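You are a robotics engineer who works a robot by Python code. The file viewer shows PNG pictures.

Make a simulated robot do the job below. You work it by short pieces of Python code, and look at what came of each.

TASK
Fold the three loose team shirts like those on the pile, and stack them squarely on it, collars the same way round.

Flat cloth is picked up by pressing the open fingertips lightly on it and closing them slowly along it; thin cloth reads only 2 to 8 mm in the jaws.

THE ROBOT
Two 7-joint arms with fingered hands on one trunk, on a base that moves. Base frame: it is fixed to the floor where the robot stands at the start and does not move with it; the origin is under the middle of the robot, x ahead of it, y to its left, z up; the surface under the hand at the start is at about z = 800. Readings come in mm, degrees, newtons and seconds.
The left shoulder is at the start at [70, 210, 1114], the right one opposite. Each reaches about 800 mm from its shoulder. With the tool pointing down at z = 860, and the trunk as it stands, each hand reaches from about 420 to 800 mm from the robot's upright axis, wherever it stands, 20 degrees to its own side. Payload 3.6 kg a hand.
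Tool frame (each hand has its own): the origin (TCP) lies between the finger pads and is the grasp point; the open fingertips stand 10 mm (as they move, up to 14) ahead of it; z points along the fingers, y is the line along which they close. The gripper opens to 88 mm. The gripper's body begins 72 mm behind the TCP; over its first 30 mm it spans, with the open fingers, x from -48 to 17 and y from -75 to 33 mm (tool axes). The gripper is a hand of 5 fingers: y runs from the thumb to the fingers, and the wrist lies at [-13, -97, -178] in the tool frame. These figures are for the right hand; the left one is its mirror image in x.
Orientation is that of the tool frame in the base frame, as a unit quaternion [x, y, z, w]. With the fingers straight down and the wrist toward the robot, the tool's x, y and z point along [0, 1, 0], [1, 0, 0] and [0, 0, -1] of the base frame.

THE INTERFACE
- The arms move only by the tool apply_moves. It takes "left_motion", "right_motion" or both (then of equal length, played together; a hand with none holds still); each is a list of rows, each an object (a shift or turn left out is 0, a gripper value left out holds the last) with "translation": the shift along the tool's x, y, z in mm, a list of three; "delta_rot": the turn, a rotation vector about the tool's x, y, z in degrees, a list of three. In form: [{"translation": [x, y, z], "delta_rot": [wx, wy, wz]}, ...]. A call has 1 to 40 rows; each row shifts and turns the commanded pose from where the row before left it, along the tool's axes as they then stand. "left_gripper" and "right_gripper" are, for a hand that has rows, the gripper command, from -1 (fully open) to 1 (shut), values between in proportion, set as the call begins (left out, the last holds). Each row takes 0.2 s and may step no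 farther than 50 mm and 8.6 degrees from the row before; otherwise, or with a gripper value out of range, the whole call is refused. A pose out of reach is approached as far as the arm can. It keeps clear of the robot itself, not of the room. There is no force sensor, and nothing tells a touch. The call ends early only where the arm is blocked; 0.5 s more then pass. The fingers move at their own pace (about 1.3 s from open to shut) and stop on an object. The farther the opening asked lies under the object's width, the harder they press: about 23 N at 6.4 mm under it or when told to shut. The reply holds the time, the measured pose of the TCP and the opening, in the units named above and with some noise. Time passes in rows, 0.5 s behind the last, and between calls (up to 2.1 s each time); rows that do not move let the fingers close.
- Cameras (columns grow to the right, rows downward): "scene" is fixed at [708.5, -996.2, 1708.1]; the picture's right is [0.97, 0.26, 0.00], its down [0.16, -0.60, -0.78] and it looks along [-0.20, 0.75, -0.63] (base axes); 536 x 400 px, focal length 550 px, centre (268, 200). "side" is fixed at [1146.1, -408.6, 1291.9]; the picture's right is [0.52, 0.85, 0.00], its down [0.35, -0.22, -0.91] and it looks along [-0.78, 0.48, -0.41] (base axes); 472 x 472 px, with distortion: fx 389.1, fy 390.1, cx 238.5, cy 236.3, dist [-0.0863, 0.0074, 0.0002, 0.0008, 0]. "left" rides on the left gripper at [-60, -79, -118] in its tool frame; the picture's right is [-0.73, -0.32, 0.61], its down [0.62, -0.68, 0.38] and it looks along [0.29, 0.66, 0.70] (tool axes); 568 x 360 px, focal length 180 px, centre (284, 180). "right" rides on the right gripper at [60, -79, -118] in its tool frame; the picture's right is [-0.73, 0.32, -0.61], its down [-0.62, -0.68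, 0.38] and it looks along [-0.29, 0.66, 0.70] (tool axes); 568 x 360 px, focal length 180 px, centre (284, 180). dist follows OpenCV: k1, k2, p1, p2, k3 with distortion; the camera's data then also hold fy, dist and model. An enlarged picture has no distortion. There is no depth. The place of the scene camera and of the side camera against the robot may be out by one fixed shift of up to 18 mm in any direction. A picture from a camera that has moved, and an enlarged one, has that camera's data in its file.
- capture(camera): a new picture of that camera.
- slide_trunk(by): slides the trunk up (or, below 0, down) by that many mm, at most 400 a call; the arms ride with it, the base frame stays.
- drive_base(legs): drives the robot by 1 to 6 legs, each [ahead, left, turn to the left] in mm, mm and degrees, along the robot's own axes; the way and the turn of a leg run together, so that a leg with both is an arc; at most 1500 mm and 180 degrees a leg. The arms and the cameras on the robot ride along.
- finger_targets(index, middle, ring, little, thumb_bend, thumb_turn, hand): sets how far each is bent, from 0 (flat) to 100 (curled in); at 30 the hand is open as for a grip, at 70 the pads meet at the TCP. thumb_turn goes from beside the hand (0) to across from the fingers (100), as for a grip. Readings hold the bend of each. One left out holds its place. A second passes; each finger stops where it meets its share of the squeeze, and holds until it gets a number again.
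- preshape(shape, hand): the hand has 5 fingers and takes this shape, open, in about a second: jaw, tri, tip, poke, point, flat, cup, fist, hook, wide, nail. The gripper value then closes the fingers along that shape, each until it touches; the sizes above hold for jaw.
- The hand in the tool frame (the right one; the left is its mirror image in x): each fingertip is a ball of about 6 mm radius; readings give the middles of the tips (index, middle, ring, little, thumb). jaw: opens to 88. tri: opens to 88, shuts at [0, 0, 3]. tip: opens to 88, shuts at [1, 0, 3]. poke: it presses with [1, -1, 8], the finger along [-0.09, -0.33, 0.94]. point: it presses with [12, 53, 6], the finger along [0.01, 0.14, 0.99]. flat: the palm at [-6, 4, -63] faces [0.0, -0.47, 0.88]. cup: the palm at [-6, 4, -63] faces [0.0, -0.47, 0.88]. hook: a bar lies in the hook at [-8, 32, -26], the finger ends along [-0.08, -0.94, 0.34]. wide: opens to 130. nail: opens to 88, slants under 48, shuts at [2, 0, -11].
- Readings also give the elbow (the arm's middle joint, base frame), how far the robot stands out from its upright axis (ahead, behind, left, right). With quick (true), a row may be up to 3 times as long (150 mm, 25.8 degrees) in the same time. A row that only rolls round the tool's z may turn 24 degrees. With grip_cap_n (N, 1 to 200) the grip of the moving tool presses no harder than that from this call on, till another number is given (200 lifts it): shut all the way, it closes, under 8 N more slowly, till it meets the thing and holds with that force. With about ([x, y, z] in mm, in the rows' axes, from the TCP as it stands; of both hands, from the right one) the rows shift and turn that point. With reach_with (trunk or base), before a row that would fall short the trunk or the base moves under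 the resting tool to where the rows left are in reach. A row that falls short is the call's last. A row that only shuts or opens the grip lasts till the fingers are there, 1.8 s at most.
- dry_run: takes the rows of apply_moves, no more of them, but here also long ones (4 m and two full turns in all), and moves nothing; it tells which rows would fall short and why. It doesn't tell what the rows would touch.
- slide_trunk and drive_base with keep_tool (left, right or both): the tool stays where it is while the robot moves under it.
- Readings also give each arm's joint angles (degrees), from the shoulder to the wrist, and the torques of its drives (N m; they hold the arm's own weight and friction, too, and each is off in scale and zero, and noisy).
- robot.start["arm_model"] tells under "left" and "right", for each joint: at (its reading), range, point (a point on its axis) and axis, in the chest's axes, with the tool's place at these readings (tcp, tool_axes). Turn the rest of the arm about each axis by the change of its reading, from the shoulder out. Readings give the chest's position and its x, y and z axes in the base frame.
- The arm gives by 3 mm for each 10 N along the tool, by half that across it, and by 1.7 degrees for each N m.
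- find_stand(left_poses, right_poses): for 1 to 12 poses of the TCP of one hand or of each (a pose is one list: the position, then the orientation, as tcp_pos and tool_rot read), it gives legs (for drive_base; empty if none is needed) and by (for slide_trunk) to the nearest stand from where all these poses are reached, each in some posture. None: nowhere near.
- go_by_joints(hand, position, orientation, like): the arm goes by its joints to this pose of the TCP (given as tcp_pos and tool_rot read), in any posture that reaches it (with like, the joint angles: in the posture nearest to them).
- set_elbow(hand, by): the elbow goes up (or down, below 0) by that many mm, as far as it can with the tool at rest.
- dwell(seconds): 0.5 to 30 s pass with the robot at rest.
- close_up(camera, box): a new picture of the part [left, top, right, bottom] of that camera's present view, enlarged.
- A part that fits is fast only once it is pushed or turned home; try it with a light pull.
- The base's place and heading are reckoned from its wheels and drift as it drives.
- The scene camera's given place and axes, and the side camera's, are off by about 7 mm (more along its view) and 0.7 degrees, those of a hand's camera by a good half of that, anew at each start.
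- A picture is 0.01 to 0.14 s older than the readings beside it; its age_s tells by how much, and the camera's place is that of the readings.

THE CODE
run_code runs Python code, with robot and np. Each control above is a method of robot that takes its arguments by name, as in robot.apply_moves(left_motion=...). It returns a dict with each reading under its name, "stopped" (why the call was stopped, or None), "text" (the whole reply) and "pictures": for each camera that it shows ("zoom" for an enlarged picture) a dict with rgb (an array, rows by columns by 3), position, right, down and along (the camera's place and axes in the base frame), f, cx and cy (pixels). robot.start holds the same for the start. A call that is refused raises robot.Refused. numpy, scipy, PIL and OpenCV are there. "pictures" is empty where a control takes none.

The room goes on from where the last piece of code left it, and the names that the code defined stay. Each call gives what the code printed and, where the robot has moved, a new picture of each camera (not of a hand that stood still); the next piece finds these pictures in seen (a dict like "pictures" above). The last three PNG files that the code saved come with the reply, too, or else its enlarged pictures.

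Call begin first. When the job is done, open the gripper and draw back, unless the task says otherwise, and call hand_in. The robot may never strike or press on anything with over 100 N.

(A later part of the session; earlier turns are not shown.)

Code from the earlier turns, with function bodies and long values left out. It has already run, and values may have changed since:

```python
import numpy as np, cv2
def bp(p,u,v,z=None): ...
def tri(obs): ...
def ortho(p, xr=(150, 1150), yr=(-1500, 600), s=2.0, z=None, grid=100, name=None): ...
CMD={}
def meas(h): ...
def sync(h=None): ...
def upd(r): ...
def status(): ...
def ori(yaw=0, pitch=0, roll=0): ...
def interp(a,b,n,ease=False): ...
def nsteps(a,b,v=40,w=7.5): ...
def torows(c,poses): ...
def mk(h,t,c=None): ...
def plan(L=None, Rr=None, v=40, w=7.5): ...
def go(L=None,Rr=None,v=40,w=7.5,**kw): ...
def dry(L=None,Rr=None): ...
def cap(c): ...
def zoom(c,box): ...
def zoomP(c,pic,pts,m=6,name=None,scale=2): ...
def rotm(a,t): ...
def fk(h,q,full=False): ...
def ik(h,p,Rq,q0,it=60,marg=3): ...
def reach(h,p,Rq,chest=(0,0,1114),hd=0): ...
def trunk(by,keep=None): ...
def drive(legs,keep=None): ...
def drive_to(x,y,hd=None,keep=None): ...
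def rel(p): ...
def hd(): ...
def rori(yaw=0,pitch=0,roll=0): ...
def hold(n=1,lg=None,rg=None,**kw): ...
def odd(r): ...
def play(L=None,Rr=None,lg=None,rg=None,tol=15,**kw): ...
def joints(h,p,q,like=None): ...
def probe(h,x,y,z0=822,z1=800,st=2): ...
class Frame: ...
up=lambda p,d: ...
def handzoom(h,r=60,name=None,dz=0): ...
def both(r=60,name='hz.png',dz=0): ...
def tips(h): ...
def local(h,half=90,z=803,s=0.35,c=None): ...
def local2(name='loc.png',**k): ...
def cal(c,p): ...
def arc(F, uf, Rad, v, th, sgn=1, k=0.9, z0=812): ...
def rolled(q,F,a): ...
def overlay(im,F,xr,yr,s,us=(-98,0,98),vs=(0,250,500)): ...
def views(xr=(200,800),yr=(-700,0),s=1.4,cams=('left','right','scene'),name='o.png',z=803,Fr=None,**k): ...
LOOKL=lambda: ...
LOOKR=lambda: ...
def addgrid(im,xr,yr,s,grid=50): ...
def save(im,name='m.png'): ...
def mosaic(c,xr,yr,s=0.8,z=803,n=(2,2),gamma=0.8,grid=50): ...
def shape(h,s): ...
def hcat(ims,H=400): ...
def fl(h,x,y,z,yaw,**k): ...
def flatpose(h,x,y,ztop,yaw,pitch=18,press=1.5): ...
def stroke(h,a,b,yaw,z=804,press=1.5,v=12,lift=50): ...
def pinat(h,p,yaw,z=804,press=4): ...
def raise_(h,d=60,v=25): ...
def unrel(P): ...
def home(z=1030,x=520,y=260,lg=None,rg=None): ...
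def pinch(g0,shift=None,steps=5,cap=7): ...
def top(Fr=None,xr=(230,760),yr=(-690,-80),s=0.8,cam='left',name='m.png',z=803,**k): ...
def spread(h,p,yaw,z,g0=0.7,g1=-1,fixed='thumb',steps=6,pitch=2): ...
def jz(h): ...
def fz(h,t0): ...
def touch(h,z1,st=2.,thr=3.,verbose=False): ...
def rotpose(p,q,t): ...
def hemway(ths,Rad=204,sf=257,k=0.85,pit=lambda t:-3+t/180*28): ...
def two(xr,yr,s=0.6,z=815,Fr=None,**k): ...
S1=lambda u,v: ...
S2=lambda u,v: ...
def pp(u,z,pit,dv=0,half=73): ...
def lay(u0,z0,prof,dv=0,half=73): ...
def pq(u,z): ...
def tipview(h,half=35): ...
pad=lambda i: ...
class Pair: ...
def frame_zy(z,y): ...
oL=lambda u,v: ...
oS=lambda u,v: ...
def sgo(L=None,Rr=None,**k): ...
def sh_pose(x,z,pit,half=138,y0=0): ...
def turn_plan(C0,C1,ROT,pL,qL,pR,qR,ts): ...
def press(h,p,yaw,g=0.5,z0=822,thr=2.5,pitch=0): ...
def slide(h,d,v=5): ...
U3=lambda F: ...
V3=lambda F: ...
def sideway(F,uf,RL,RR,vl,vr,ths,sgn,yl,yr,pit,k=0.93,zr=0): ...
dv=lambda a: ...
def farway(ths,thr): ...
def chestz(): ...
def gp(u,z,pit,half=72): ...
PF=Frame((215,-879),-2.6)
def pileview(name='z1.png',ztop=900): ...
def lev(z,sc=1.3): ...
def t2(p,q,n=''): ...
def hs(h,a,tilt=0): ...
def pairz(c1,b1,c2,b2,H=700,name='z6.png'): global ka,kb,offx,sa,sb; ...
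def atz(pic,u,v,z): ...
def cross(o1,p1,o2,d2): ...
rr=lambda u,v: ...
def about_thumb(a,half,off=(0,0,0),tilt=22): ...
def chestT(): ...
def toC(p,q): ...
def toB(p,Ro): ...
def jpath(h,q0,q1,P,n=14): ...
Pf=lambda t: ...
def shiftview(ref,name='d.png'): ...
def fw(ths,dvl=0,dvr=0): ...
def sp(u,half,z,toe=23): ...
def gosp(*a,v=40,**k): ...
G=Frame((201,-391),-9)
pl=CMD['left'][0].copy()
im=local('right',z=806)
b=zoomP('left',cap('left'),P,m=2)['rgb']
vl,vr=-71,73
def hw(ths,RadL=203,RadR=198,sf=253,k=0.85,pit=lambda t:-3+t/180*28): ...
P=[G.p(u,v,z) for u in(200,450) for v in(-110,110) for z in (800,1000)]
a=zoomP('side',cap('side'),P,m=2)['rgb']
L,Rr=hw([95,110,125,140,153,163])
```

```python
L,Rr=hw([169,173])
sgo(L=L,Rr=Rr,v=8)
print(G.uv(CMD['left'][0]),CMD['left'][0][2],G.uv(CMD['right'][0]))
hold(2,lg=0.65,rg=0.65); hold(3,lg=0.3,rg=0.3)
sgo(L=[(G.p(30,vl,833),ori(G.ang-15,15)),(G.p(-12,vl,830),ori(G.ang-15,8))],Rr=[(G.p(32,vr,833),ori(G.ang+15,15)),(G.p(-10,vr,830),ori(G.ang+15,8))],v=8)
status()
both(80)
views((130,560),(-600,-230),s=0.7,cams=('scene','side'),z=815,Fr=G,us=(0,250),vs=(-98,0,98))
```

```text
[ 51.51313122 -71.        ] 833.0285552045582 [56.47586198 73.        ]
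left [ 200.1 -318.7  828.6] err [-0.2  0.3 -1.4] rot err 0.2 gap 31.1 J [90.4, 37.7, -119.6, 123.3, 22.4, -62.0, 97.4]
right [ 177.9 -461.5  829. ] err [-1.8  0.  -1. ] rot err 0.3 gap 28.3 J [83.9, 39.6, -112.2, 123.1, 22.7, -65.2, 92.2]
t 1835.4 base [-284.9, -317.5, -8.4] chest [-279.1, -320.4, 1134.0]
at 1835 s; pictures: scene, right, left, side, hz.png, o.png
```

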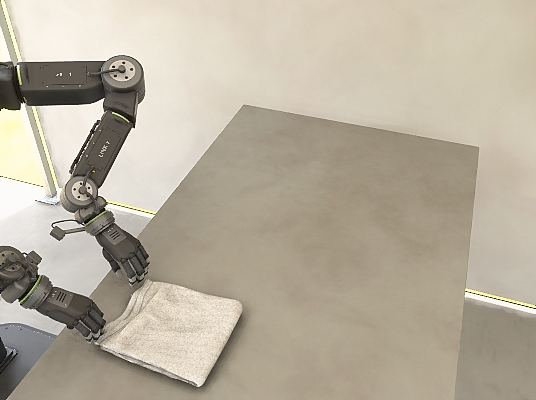

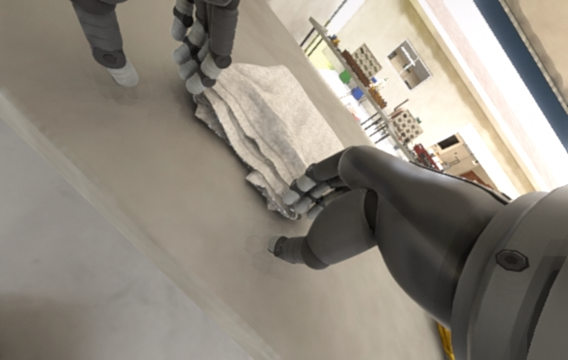

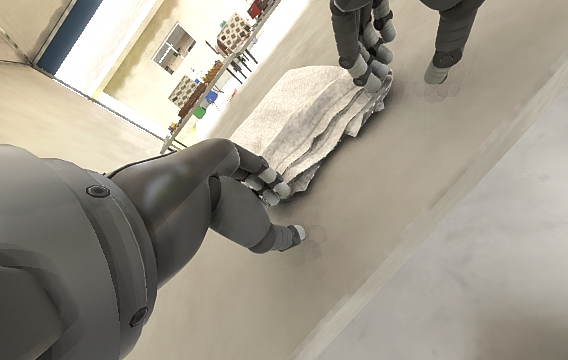

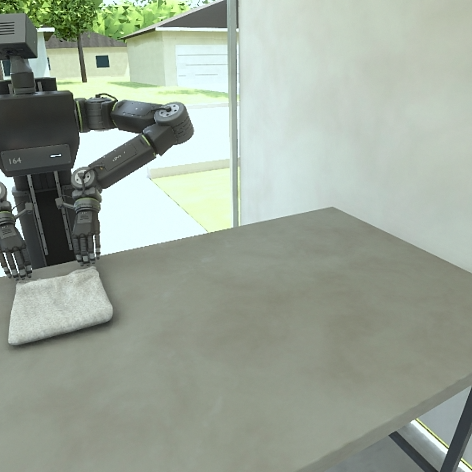

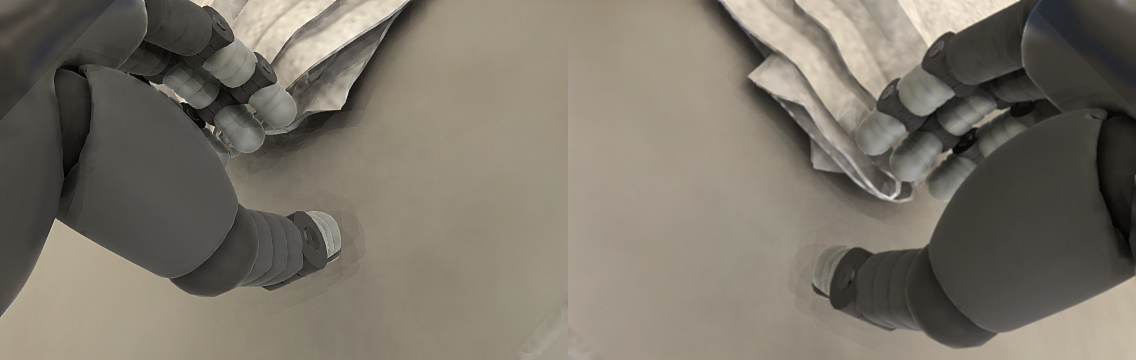

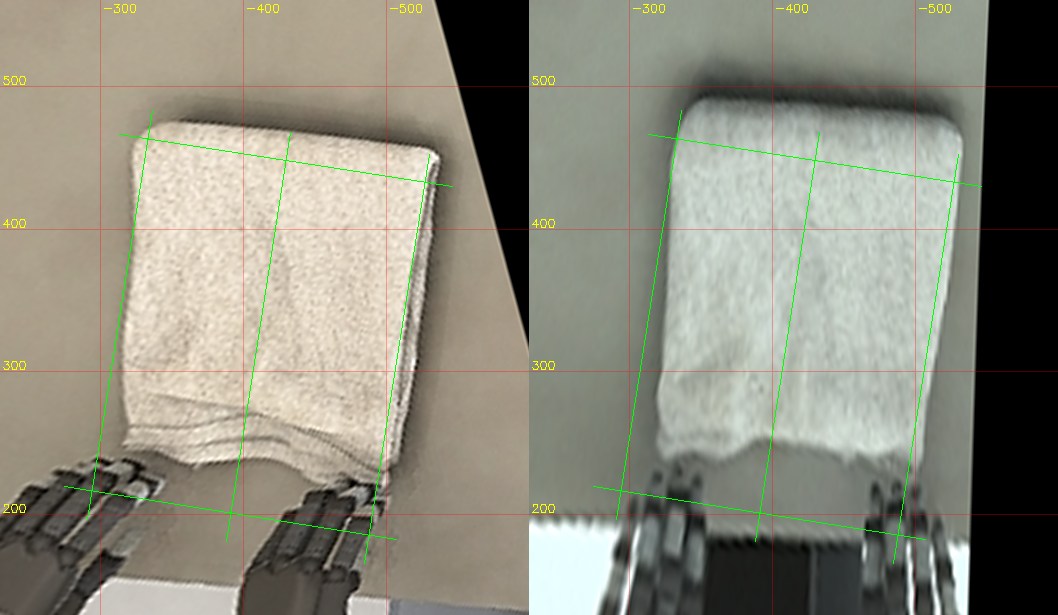

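```python
sgo(L=[G.p(-25,vl,850),G.p(-20,vl-20,920),(G.p(60,-180,1050),ori(-8))],Rr=[G.p(-25,vr,850),G.p(-20,vr+20,920),(G.p(60,180,1050),ori(-8))],v=20)
two((140,500),(-580,-260),s=0.45,z=820,Fr=G,us=(0,250),vs=(-98,0,98))
P=[G.p(u,v,z) for u in(-10,260) for v in(-105,105) for z in (800,850)]
save(hcat([zoomP(c,cap(c),P,m=2)['rgb'] for c in ('scene','left','right')],500),'z2.png')
```

```text
at 1839 s; pictures: scene, right, left, side, m.png
```

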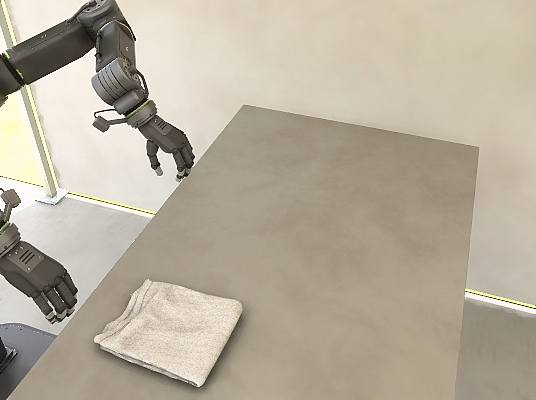

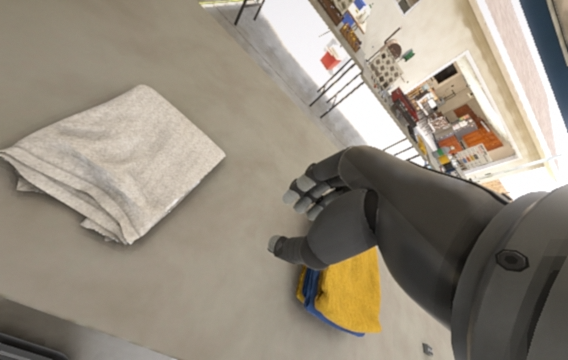

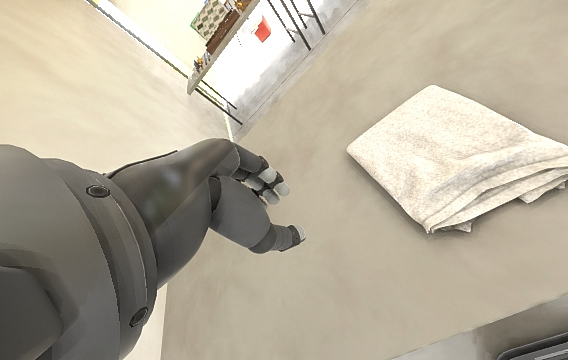

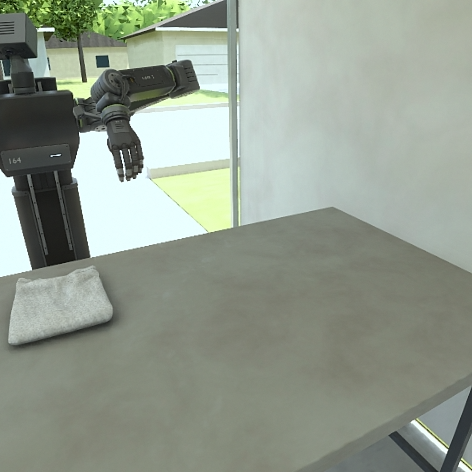

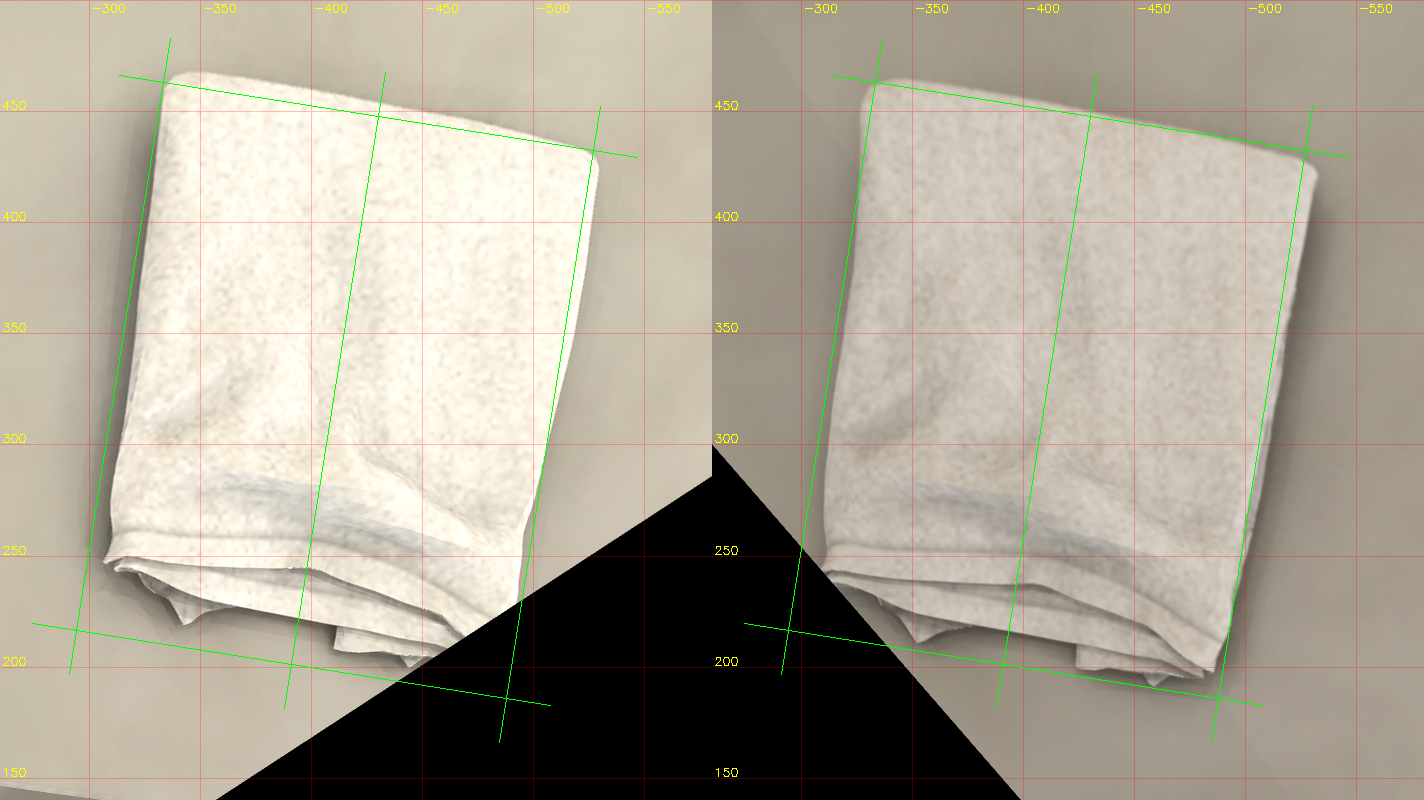

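```python
G=Frame((201,-392),-9.5)
drive_to(-212,-327)
trunk(1170-chestz())
l,r=gp(236,875,-5,68)
l1,r1=gp(200,960,-3,110)
sgo(L=[l1,l],Rr=[r1,r],lg=0.1,rg=0.1,grip_cap_n=200)
status()
local2(z=815)
```

```text
left [ 444.3 -365.6  877.7] err [-0.7 -1.7  2.7] rot err 0.2 gap 38.6 J [92.3, 18.1, -113.6, 68.5, 77.1, -44.0, 45.2]
right [ 419.6 -498.4  875.1] err [-2.9 -0.4  0.1] rot err 0.1 gap 37.4 J [89.8, 21.4, -109.0, 71.1, 71.8, -47.3, 47.6]
t 1844.1 base [-211.8, -328.3, -8.3] chest [-205.7, -330.2, 1159.5]
at 1844 s; pictures: scene, right, left, side, loc.png
```

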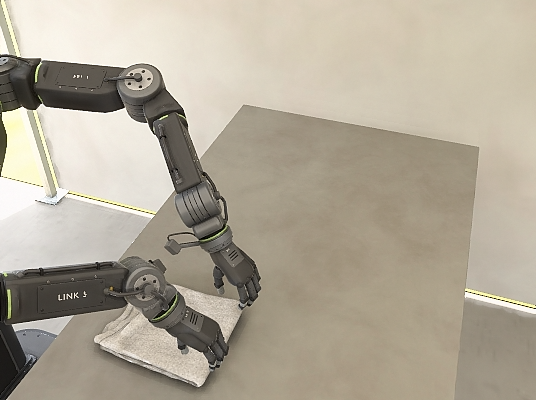

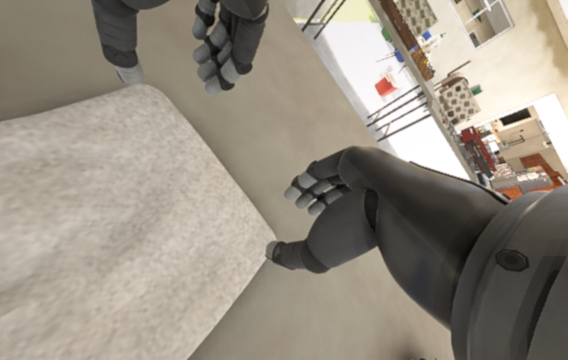

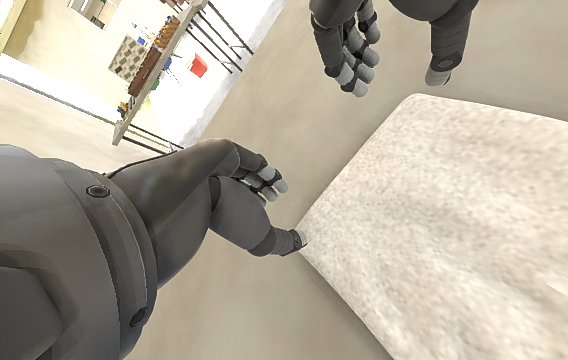

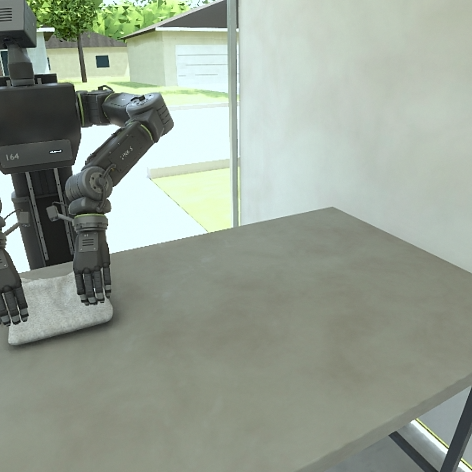

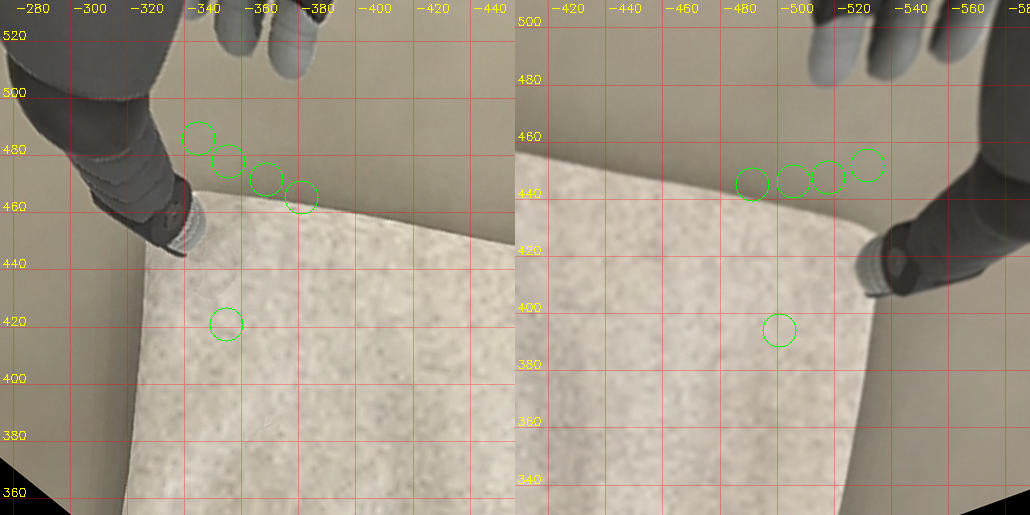

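```python
l,r=gp(241,845,-5,68); l2,r2=gp(241,818,-5,68)
sgo(L=[l,l2],Rr=[r,r2],v=10)
l,r=gp(241,810,-5,68)
sgo(L=[l],Rr=[r],v=3)
status()
local2(z=812,name='loc1.png')
pinch({'left':0.1,'right':0.1},{'left':-15*dv(G.ang-15),'right':-15*dv(G.ang+15)},steps=5,cap=12)
print(G.uv(CMD['left'][0]),G.uv(CMD['right'][0]))
l,r=gp(224,845,-5,72)
sgo(L=[l],Rr=[r],v=7)
status()
P=[G.p(u,v,z) for u in(150,270) for v in(-110,110) for z in (800,880)]
a=zoomP('side',cap('side'),P,m=2)['rgb'];b=zoomP('scene',cap('scene'),P,m=2)['rgb']
save(hcat([a,b],520),'z1.png')
```

```text
left [ 450.8 -365.   812.9] err [ 0.9 -0.3  2.9] rot err 0.2 gap 39.2 J [82.1, 13.6, -112.9, 56.9, 74.5, -38.2, 41.7]
right [ 427.6 -499.8  814. ] err [ 0.1 -1.   4. ] rot err 0.3 gap 38.6 J [81.4, 16.7, -110.5, 60.3, 69.9, -40.3, 45.3]
t 1847.2 base [-211.8, -328.3, -8.3] chest [-208.0, -330.0, 1172.3]
{'left': 9.7, 'right': 12.6}
[226.51111261 -71.88228568] [226.51111261  71.88228568]
left [ 435.7 -359.3  843.9] err [ 1.9 -1.3 -1.1] rot err 0.1 gap 9.7 J [86.8, 19.1, -112.5, 69.0, 69.9, -42.0, 48.7]
right [ 408.6 -499.6  846.2] err [-1.4  0.4  1.2] rot err 0.1 gap 10.6 J [85.5, 22.1, -109.7, 72.1, 66.0, -44.8, 51.5]
t 1854.3 base [-211.8, -328.3, -8.3] chest [-206.3, -329.3, 1172.4]
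at 1854 s; pictures: scene, right, left, side, loc1.png, z1.png
```

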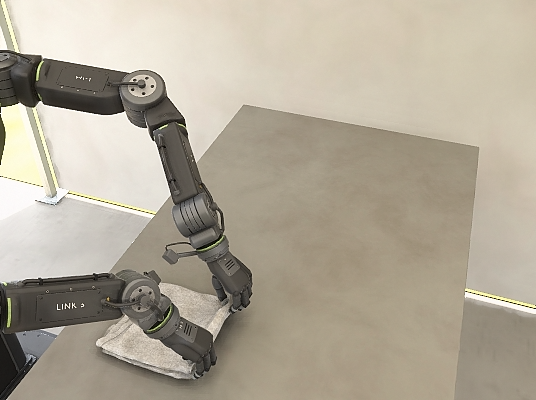

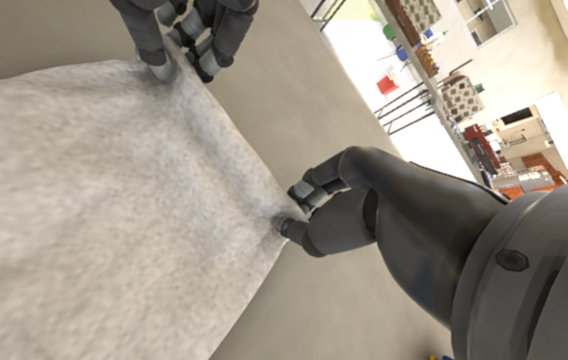

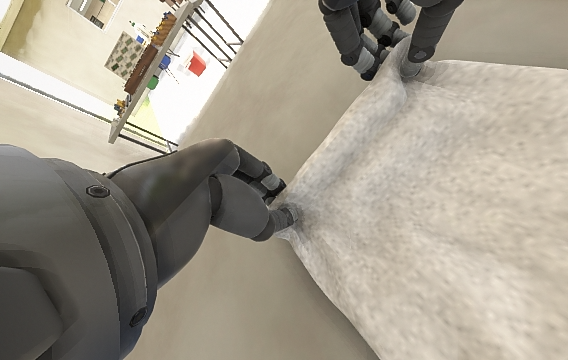

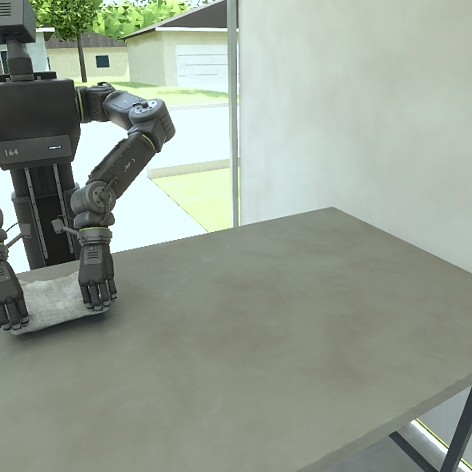

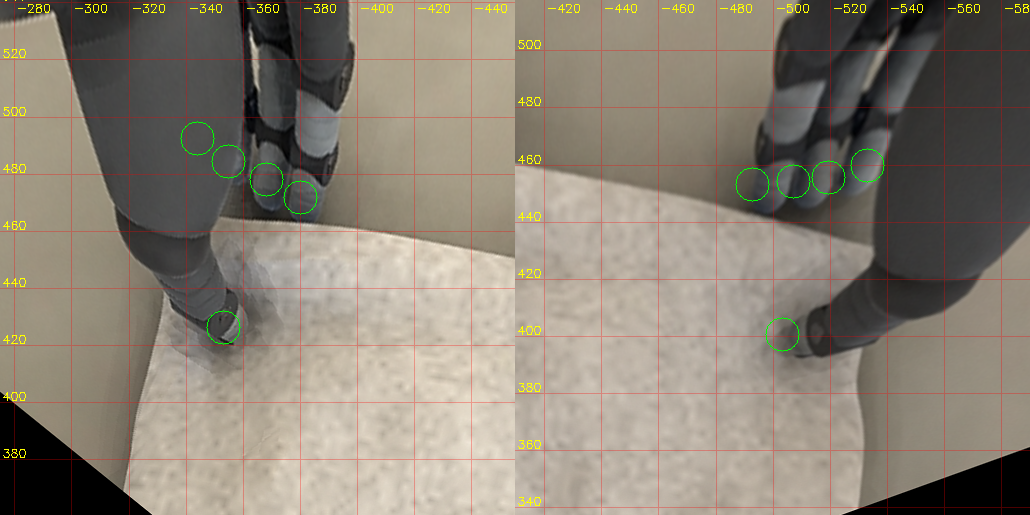

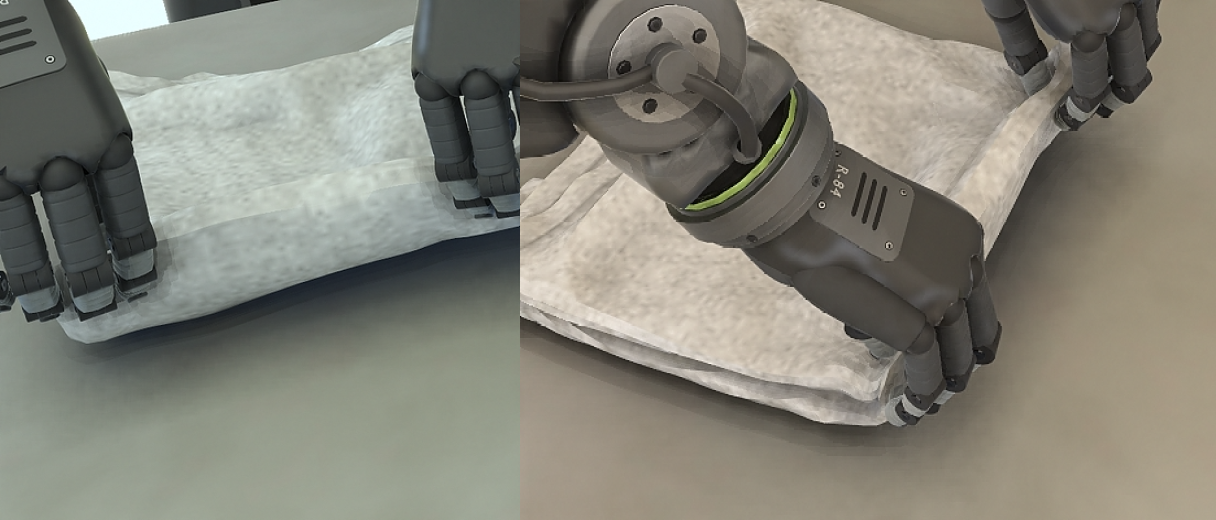

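```python
W=[gp(18+205*np.cos(np.radians(t)),812+205*np.sin(np.radians(t)),p,72.5) for t,p in ((22,-4),(35,-2),(48,0),(60,2),(70,4))]+[gp(88,1060,5,73)]
sgo(L=[w[0] for w in W],Rr=[w[1] for w in W],v=14)
status()
trunk(130)
status()
P=[G.p(u,v,z) for u in(0,130) for v in(-110,110) for z in (880,1200)]
a=zoomP('side',cap('side'),P,m=2)['rgb'];b=zoomP('scene',cap('scene'),P,m=2)['rgb']
save(hcat([a,b],640),'z1.png')
```

```text
left [ 299.  -335.5 1058.7] err [-0.8 -1.  -1.3] rot err 0.3 gap 9.7 J [115.3, 39.7, -106.9, 120.3, 66.1, -63.3, 73.3]
right [ 274.5 -478.7 1059.5] err [-1.2 -0.2 -0.5] rot err 0.5 gap 9.0 J [111.6, 41.9, -102.5, 121.8, 64.4, -67.6, 74.2]
t 1859.4 base [-211.8, -328.3, -8.3] chest [-207.9, -329.5, 1169.0]
left [ 299.9 -334.7 1189. ] err [0. 0. 0.] rot err 0.0 gap 9.7 J [114.7, 39.6, -107.1, 120.3, 65.3, -63.1, 73.7]
right [ 274.9 -479.1 1187.8] err [0. 0. 0.] rot err 0.0 gap 9.0 J [111.8, 41.8, -103.5, 122.0, 63.9, -67.0, 74.9]
t 1861.7 base [-211.8, -328.3, -8.3] chest [-205.9, -330.2, 1302.9]
at 1862 s; pictures: scene, right, left, side, z1.png
```

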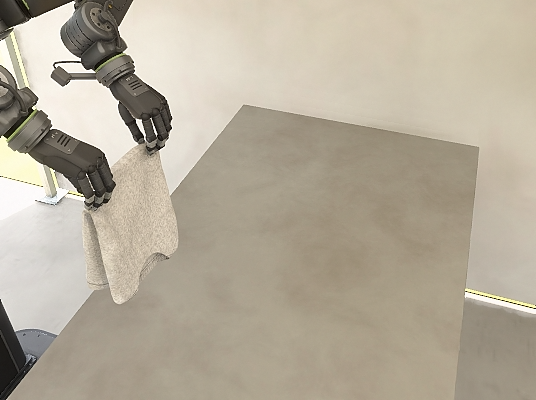

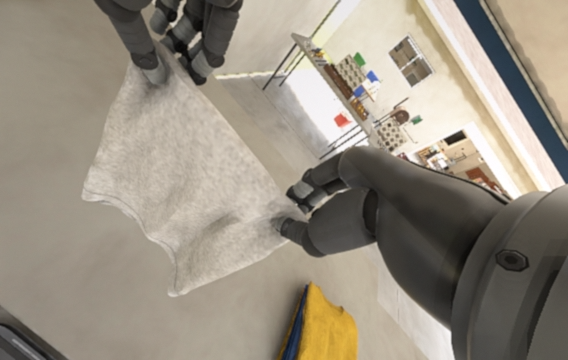

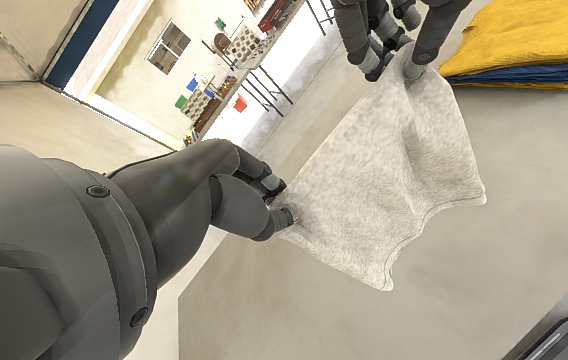

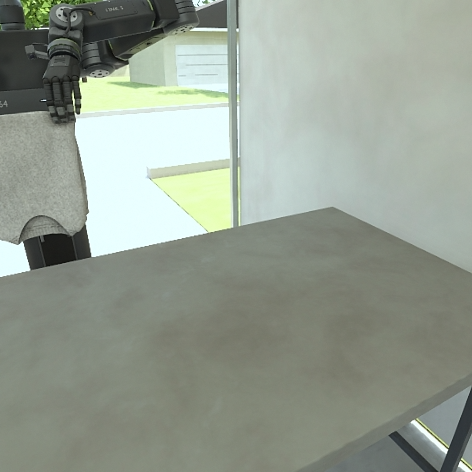

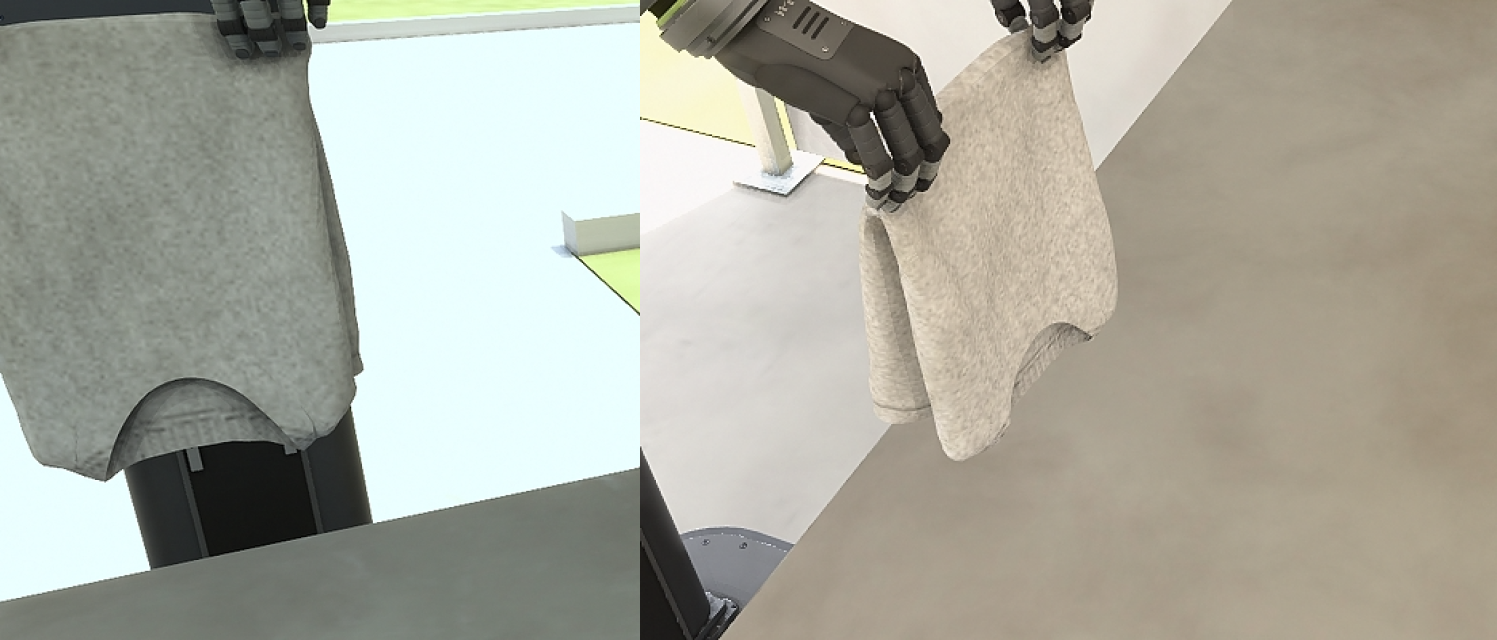

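```python
A=zoomP('side',cap('side'),P,m=2);B=zoomP('scene',cap('scene'),P,m=2)
def ray_(pic,u,v):
    d=np.array(pic['along'])+np.array(pic['right'])*(u-pic['cx'])/pic['f']+np.array(pic['down'])*(v-pic['cy'])/pic['f']; return np.array(pic['position']),d/np.linalg.norm(d)
def tri_(pa,pb):
    sa=A['rgb'].shape[0]/640; sb=B['rgb'].shape[0]/640
    o1,d1=ray_(A,pa[0]*sa,pa[1]*sa); o2,d2=ray_(B,(pb[0]-640)*sb,pb[1]*sb)
    t=np.linalg.lstsq(np.c_[d1,-d2],o2-o1,rcond=None)[0]; p1=o1+t[0]*d1;p2=o2+t[1]*d2
    return (p1+p2)/2,np.linalg.norm(p1-p2)
for n,pa,pb in (('Ltip idx',(238,55),(1040,58)),('colL',(305,450),(1095,340)),('colR',(105,481),(1001,438)),('shR',(40,462),(958,460)),('neck',(190,378),(1055,322))):
    p,e=tri_(pa,pb); print(n,np.round(p),round(e,1),np.round(G.uv(p)))
print(np.round(tips('left')), np.round(G.uv(tips('left')[0])))
```

```text
Ltip idx [ 319. -314. 1193.] 6.9 [103. -97.]
colL [ 331. -321.  960.] 4.1 [116. -92.]
colR [ 309. -427.  959.] 10.7 [112.  16.]
shR [ 296. -458.  971.] 6.2 [104.  49.]
neck [ 331. -372. 1020.] 10.8 [125. -42.]
[[ 309. -344. 1187.]
 [ 314. -331. 1187.]
 [ 316. -316. 1190.]
 [ 320. -305. 1200.]
 [ 294. -333. 1188.]] [ 99. -65.]
at 1862 s; pictures: 2881_zoom.png, 2883_zoom.png
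```

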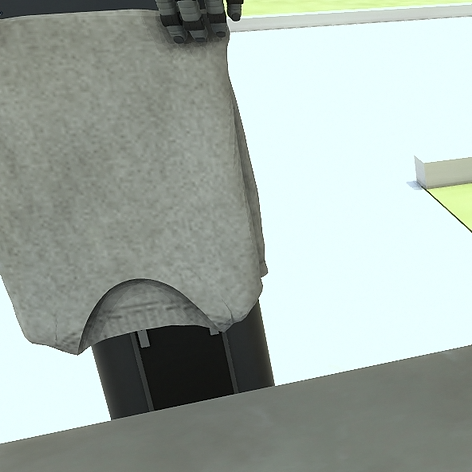

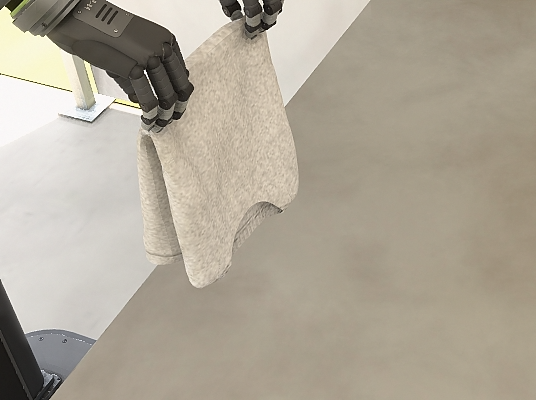

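```python
pl_=cap('left'); pr_=cap('right')
def tri2(pa,pb):
    o1,d1=ray_(cal('left',pl_),*pa); o2,d2=ray_(cal('right',pr_),*pb)
    t=np.linalg.lstsq(np.c_[d1,-d2],o2-o1,rcond=None)[0]; p1=o1+t[0]*d1;p2=o2+t[1]*d2
    return (p1+p2)/2,np.linalg.norm(p1-p2)
for n,pa,pb in (('hemL',(391,290),(82,198)),('hemR',(486,203),(170,296))):
    p,e=tri2(pa,pb); print(n,np.round(p),round(e,1),np.round(G.uv(p)))
print(G.uv(meas('left')[0]),G.uv(meas('right')[0]),meas('left')[0][2])
print(PF.o if hasattr(PF,'o') else PF.__dict__)
```

```text
hemL [ 251. -315.  985.] 5.0 [ 37. -85.]
hemR [ 220. -482.  962.] 3.2 [33. 86.]
[ 88.08641818 -72.83737319] [87.26215242 73.70845782] 1189.0
[ 215. -879.]
at 1862 s; pictures: none, as the robot has not moved
```

```python
drive([[0,-430,0]])
status()
two((100,540),(-1100,-720),s=0.6,z=875,Fr=PF,us=(0,223,246),vs=(-98,0,98))
```

```text
left [ 237.  -767.1 1190.4] err [0. 0. 0.] rot err 0.0 gap 9.7 J [114.8, 39.7, -107.0, 120.6, 64.8, -63.2, 74.1]
right [ 212.8 -910.9 1189.4] err [0. 0. 0.] rot err 0.0 gap 9.0 J [111.9, 41.6, -103.5, 122.0, 63.9, -67.3, 74.8]
t 1865.1 base [-271.2, -759.1, -8.5] chest [-269.2, -760.0, 1303.3]
at 1865 s; pictures: scene, right, left, side, m.png
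```

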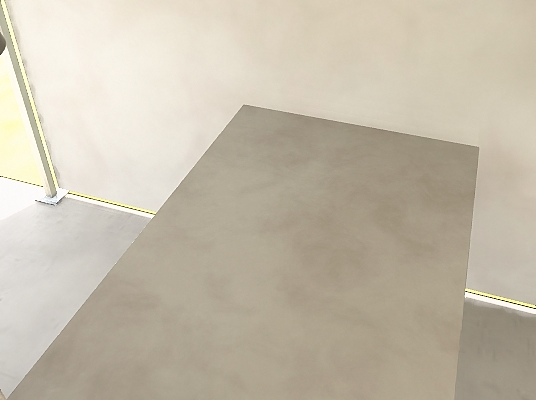

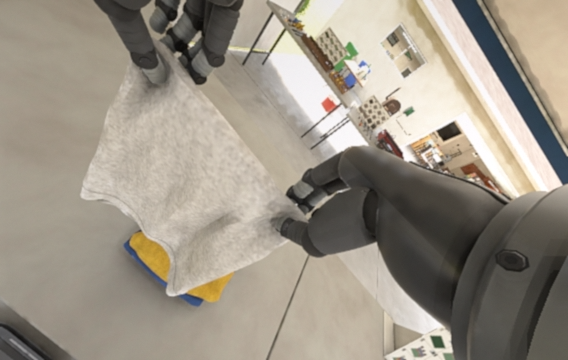

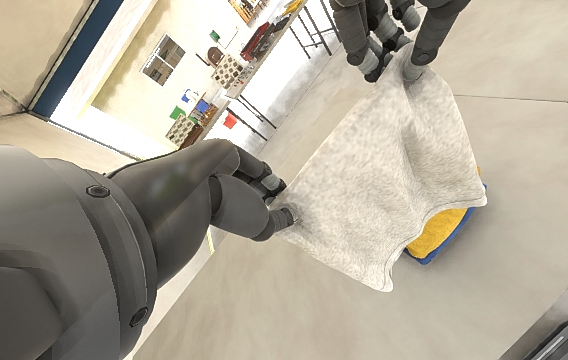

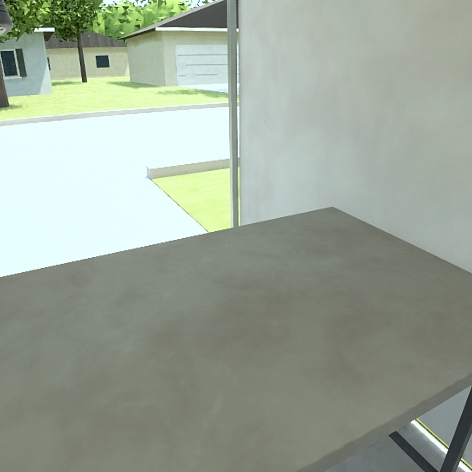

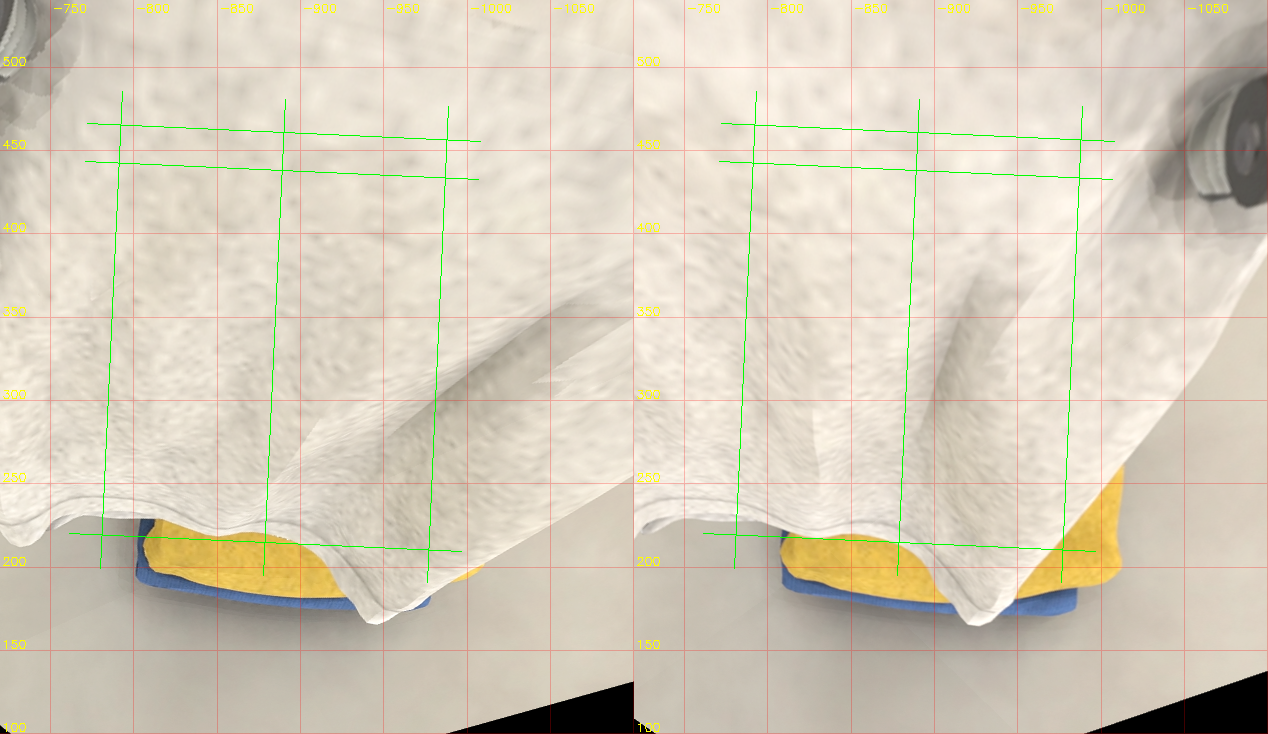

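```python
PF=Frame((183,-905),-4.5)
drive_to(-236,-872,hd=-5)
status()
l,r=pp(275,1175,5)
sgo(L=[l],Rr=[r],v=12)
status()
two((120,500),(-1080,-740),s=0.5,z=872,Fr=PF,us=(0,223,246),vs=(-98,0,98))
```

```text
left [ 272.6 -847.2 1189.5] err [0. 0. 0.] rot err 0.0 gap 9.7 J [114.8, 39.7, -107.0, 120.6, 64.8, -63.2, 74.1]
right [ 254.  -992.7 1188.9] err [0. 0. 0.] rot err 0.0 gap 9.0 J [111.9, 41.6, -103.5, 122.0, 63.9, -67.3, 74.8]
t 1867.8 base [-238.5, -870.2, -5.2] chest [-234.8, -871.0, 1302.8]
left [ 462.7 -854.8 1174.3] err [-0.2 -1.  -0.7] rot err 0.3 gap 9.7 J [102.8, 22.3, -104.4, 68.6, 79.0, -50.7, 39.9]
right [ 453.  -998.9 1174.8] err [ 1.6  0.5 -0.2] rot err 0.5 gap 9.0 J [100.6, 20.7, -100.5, 66.3, 77.6, -52.4, 37.9]
t 1872.0 base [-238.5, -870.2, -5.2] chest [-233.0, -869.6, 1302.0]
at 1873 s; pictures: scene, right, left, side, m.png
```

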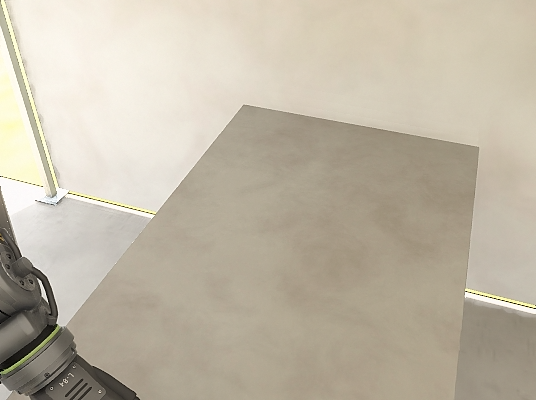

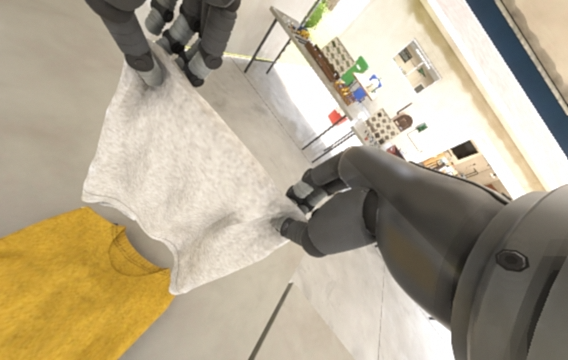

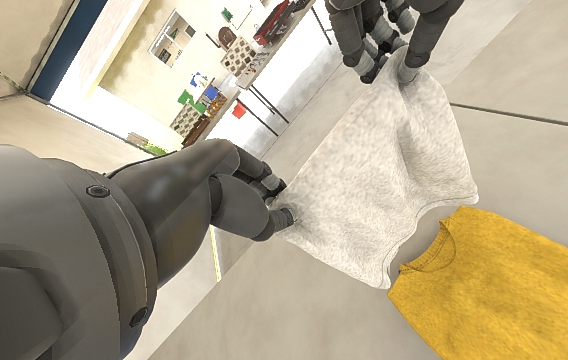

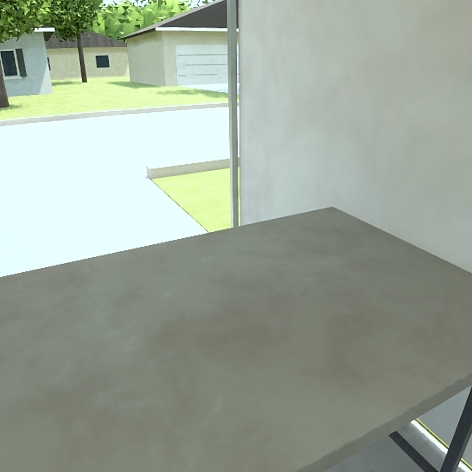

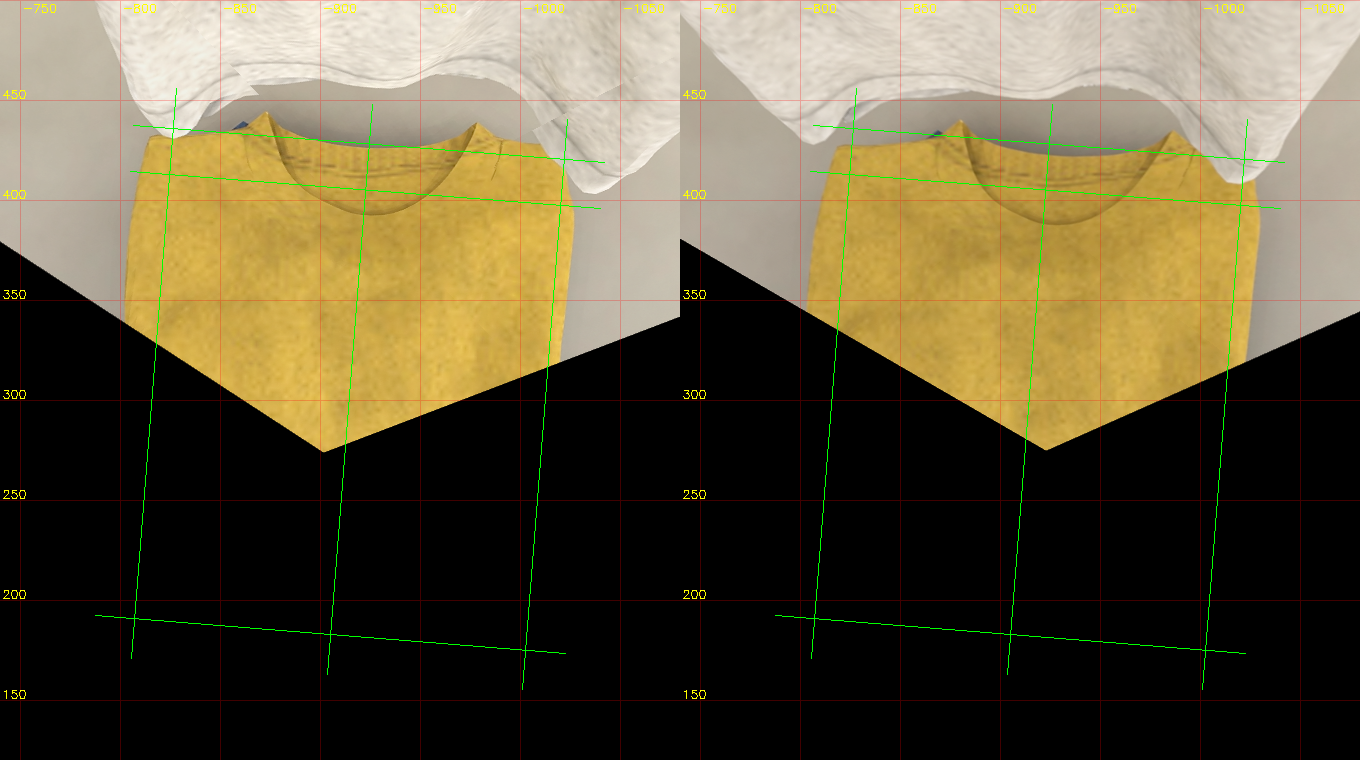

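```python
l,r=pp(150,1185,5)
sgo(L=[l],Rr=[r],v=12)
status()
two((120,500),(-1080,-740),s=0.5,z=865,Fr=PF,us=(0,223,246),vs=(-98,0,98))
```

```text
left [ 336.2 -843.5 1186.9] err [-2.1  0.5  1.9] rot err 0.2 gap 9.6 J [111.5, 36.7, -107.2, 106.3, 67.6, -58.6, 65.0]
right [ 327.4 -989.3 1185.3] err [0.6 0.2 0.3] rot err 0.4 gap 9.0 J [108.2, 35.7, -103.2, 104.8, 66.7, -60.5, 63.3]
t 1876.2 base [-238.5, -870.2, -5.2] chest [-234.6, -870.6, 1302.7]
at 1877 s; pictures: scene, right, left, side, m.png
```

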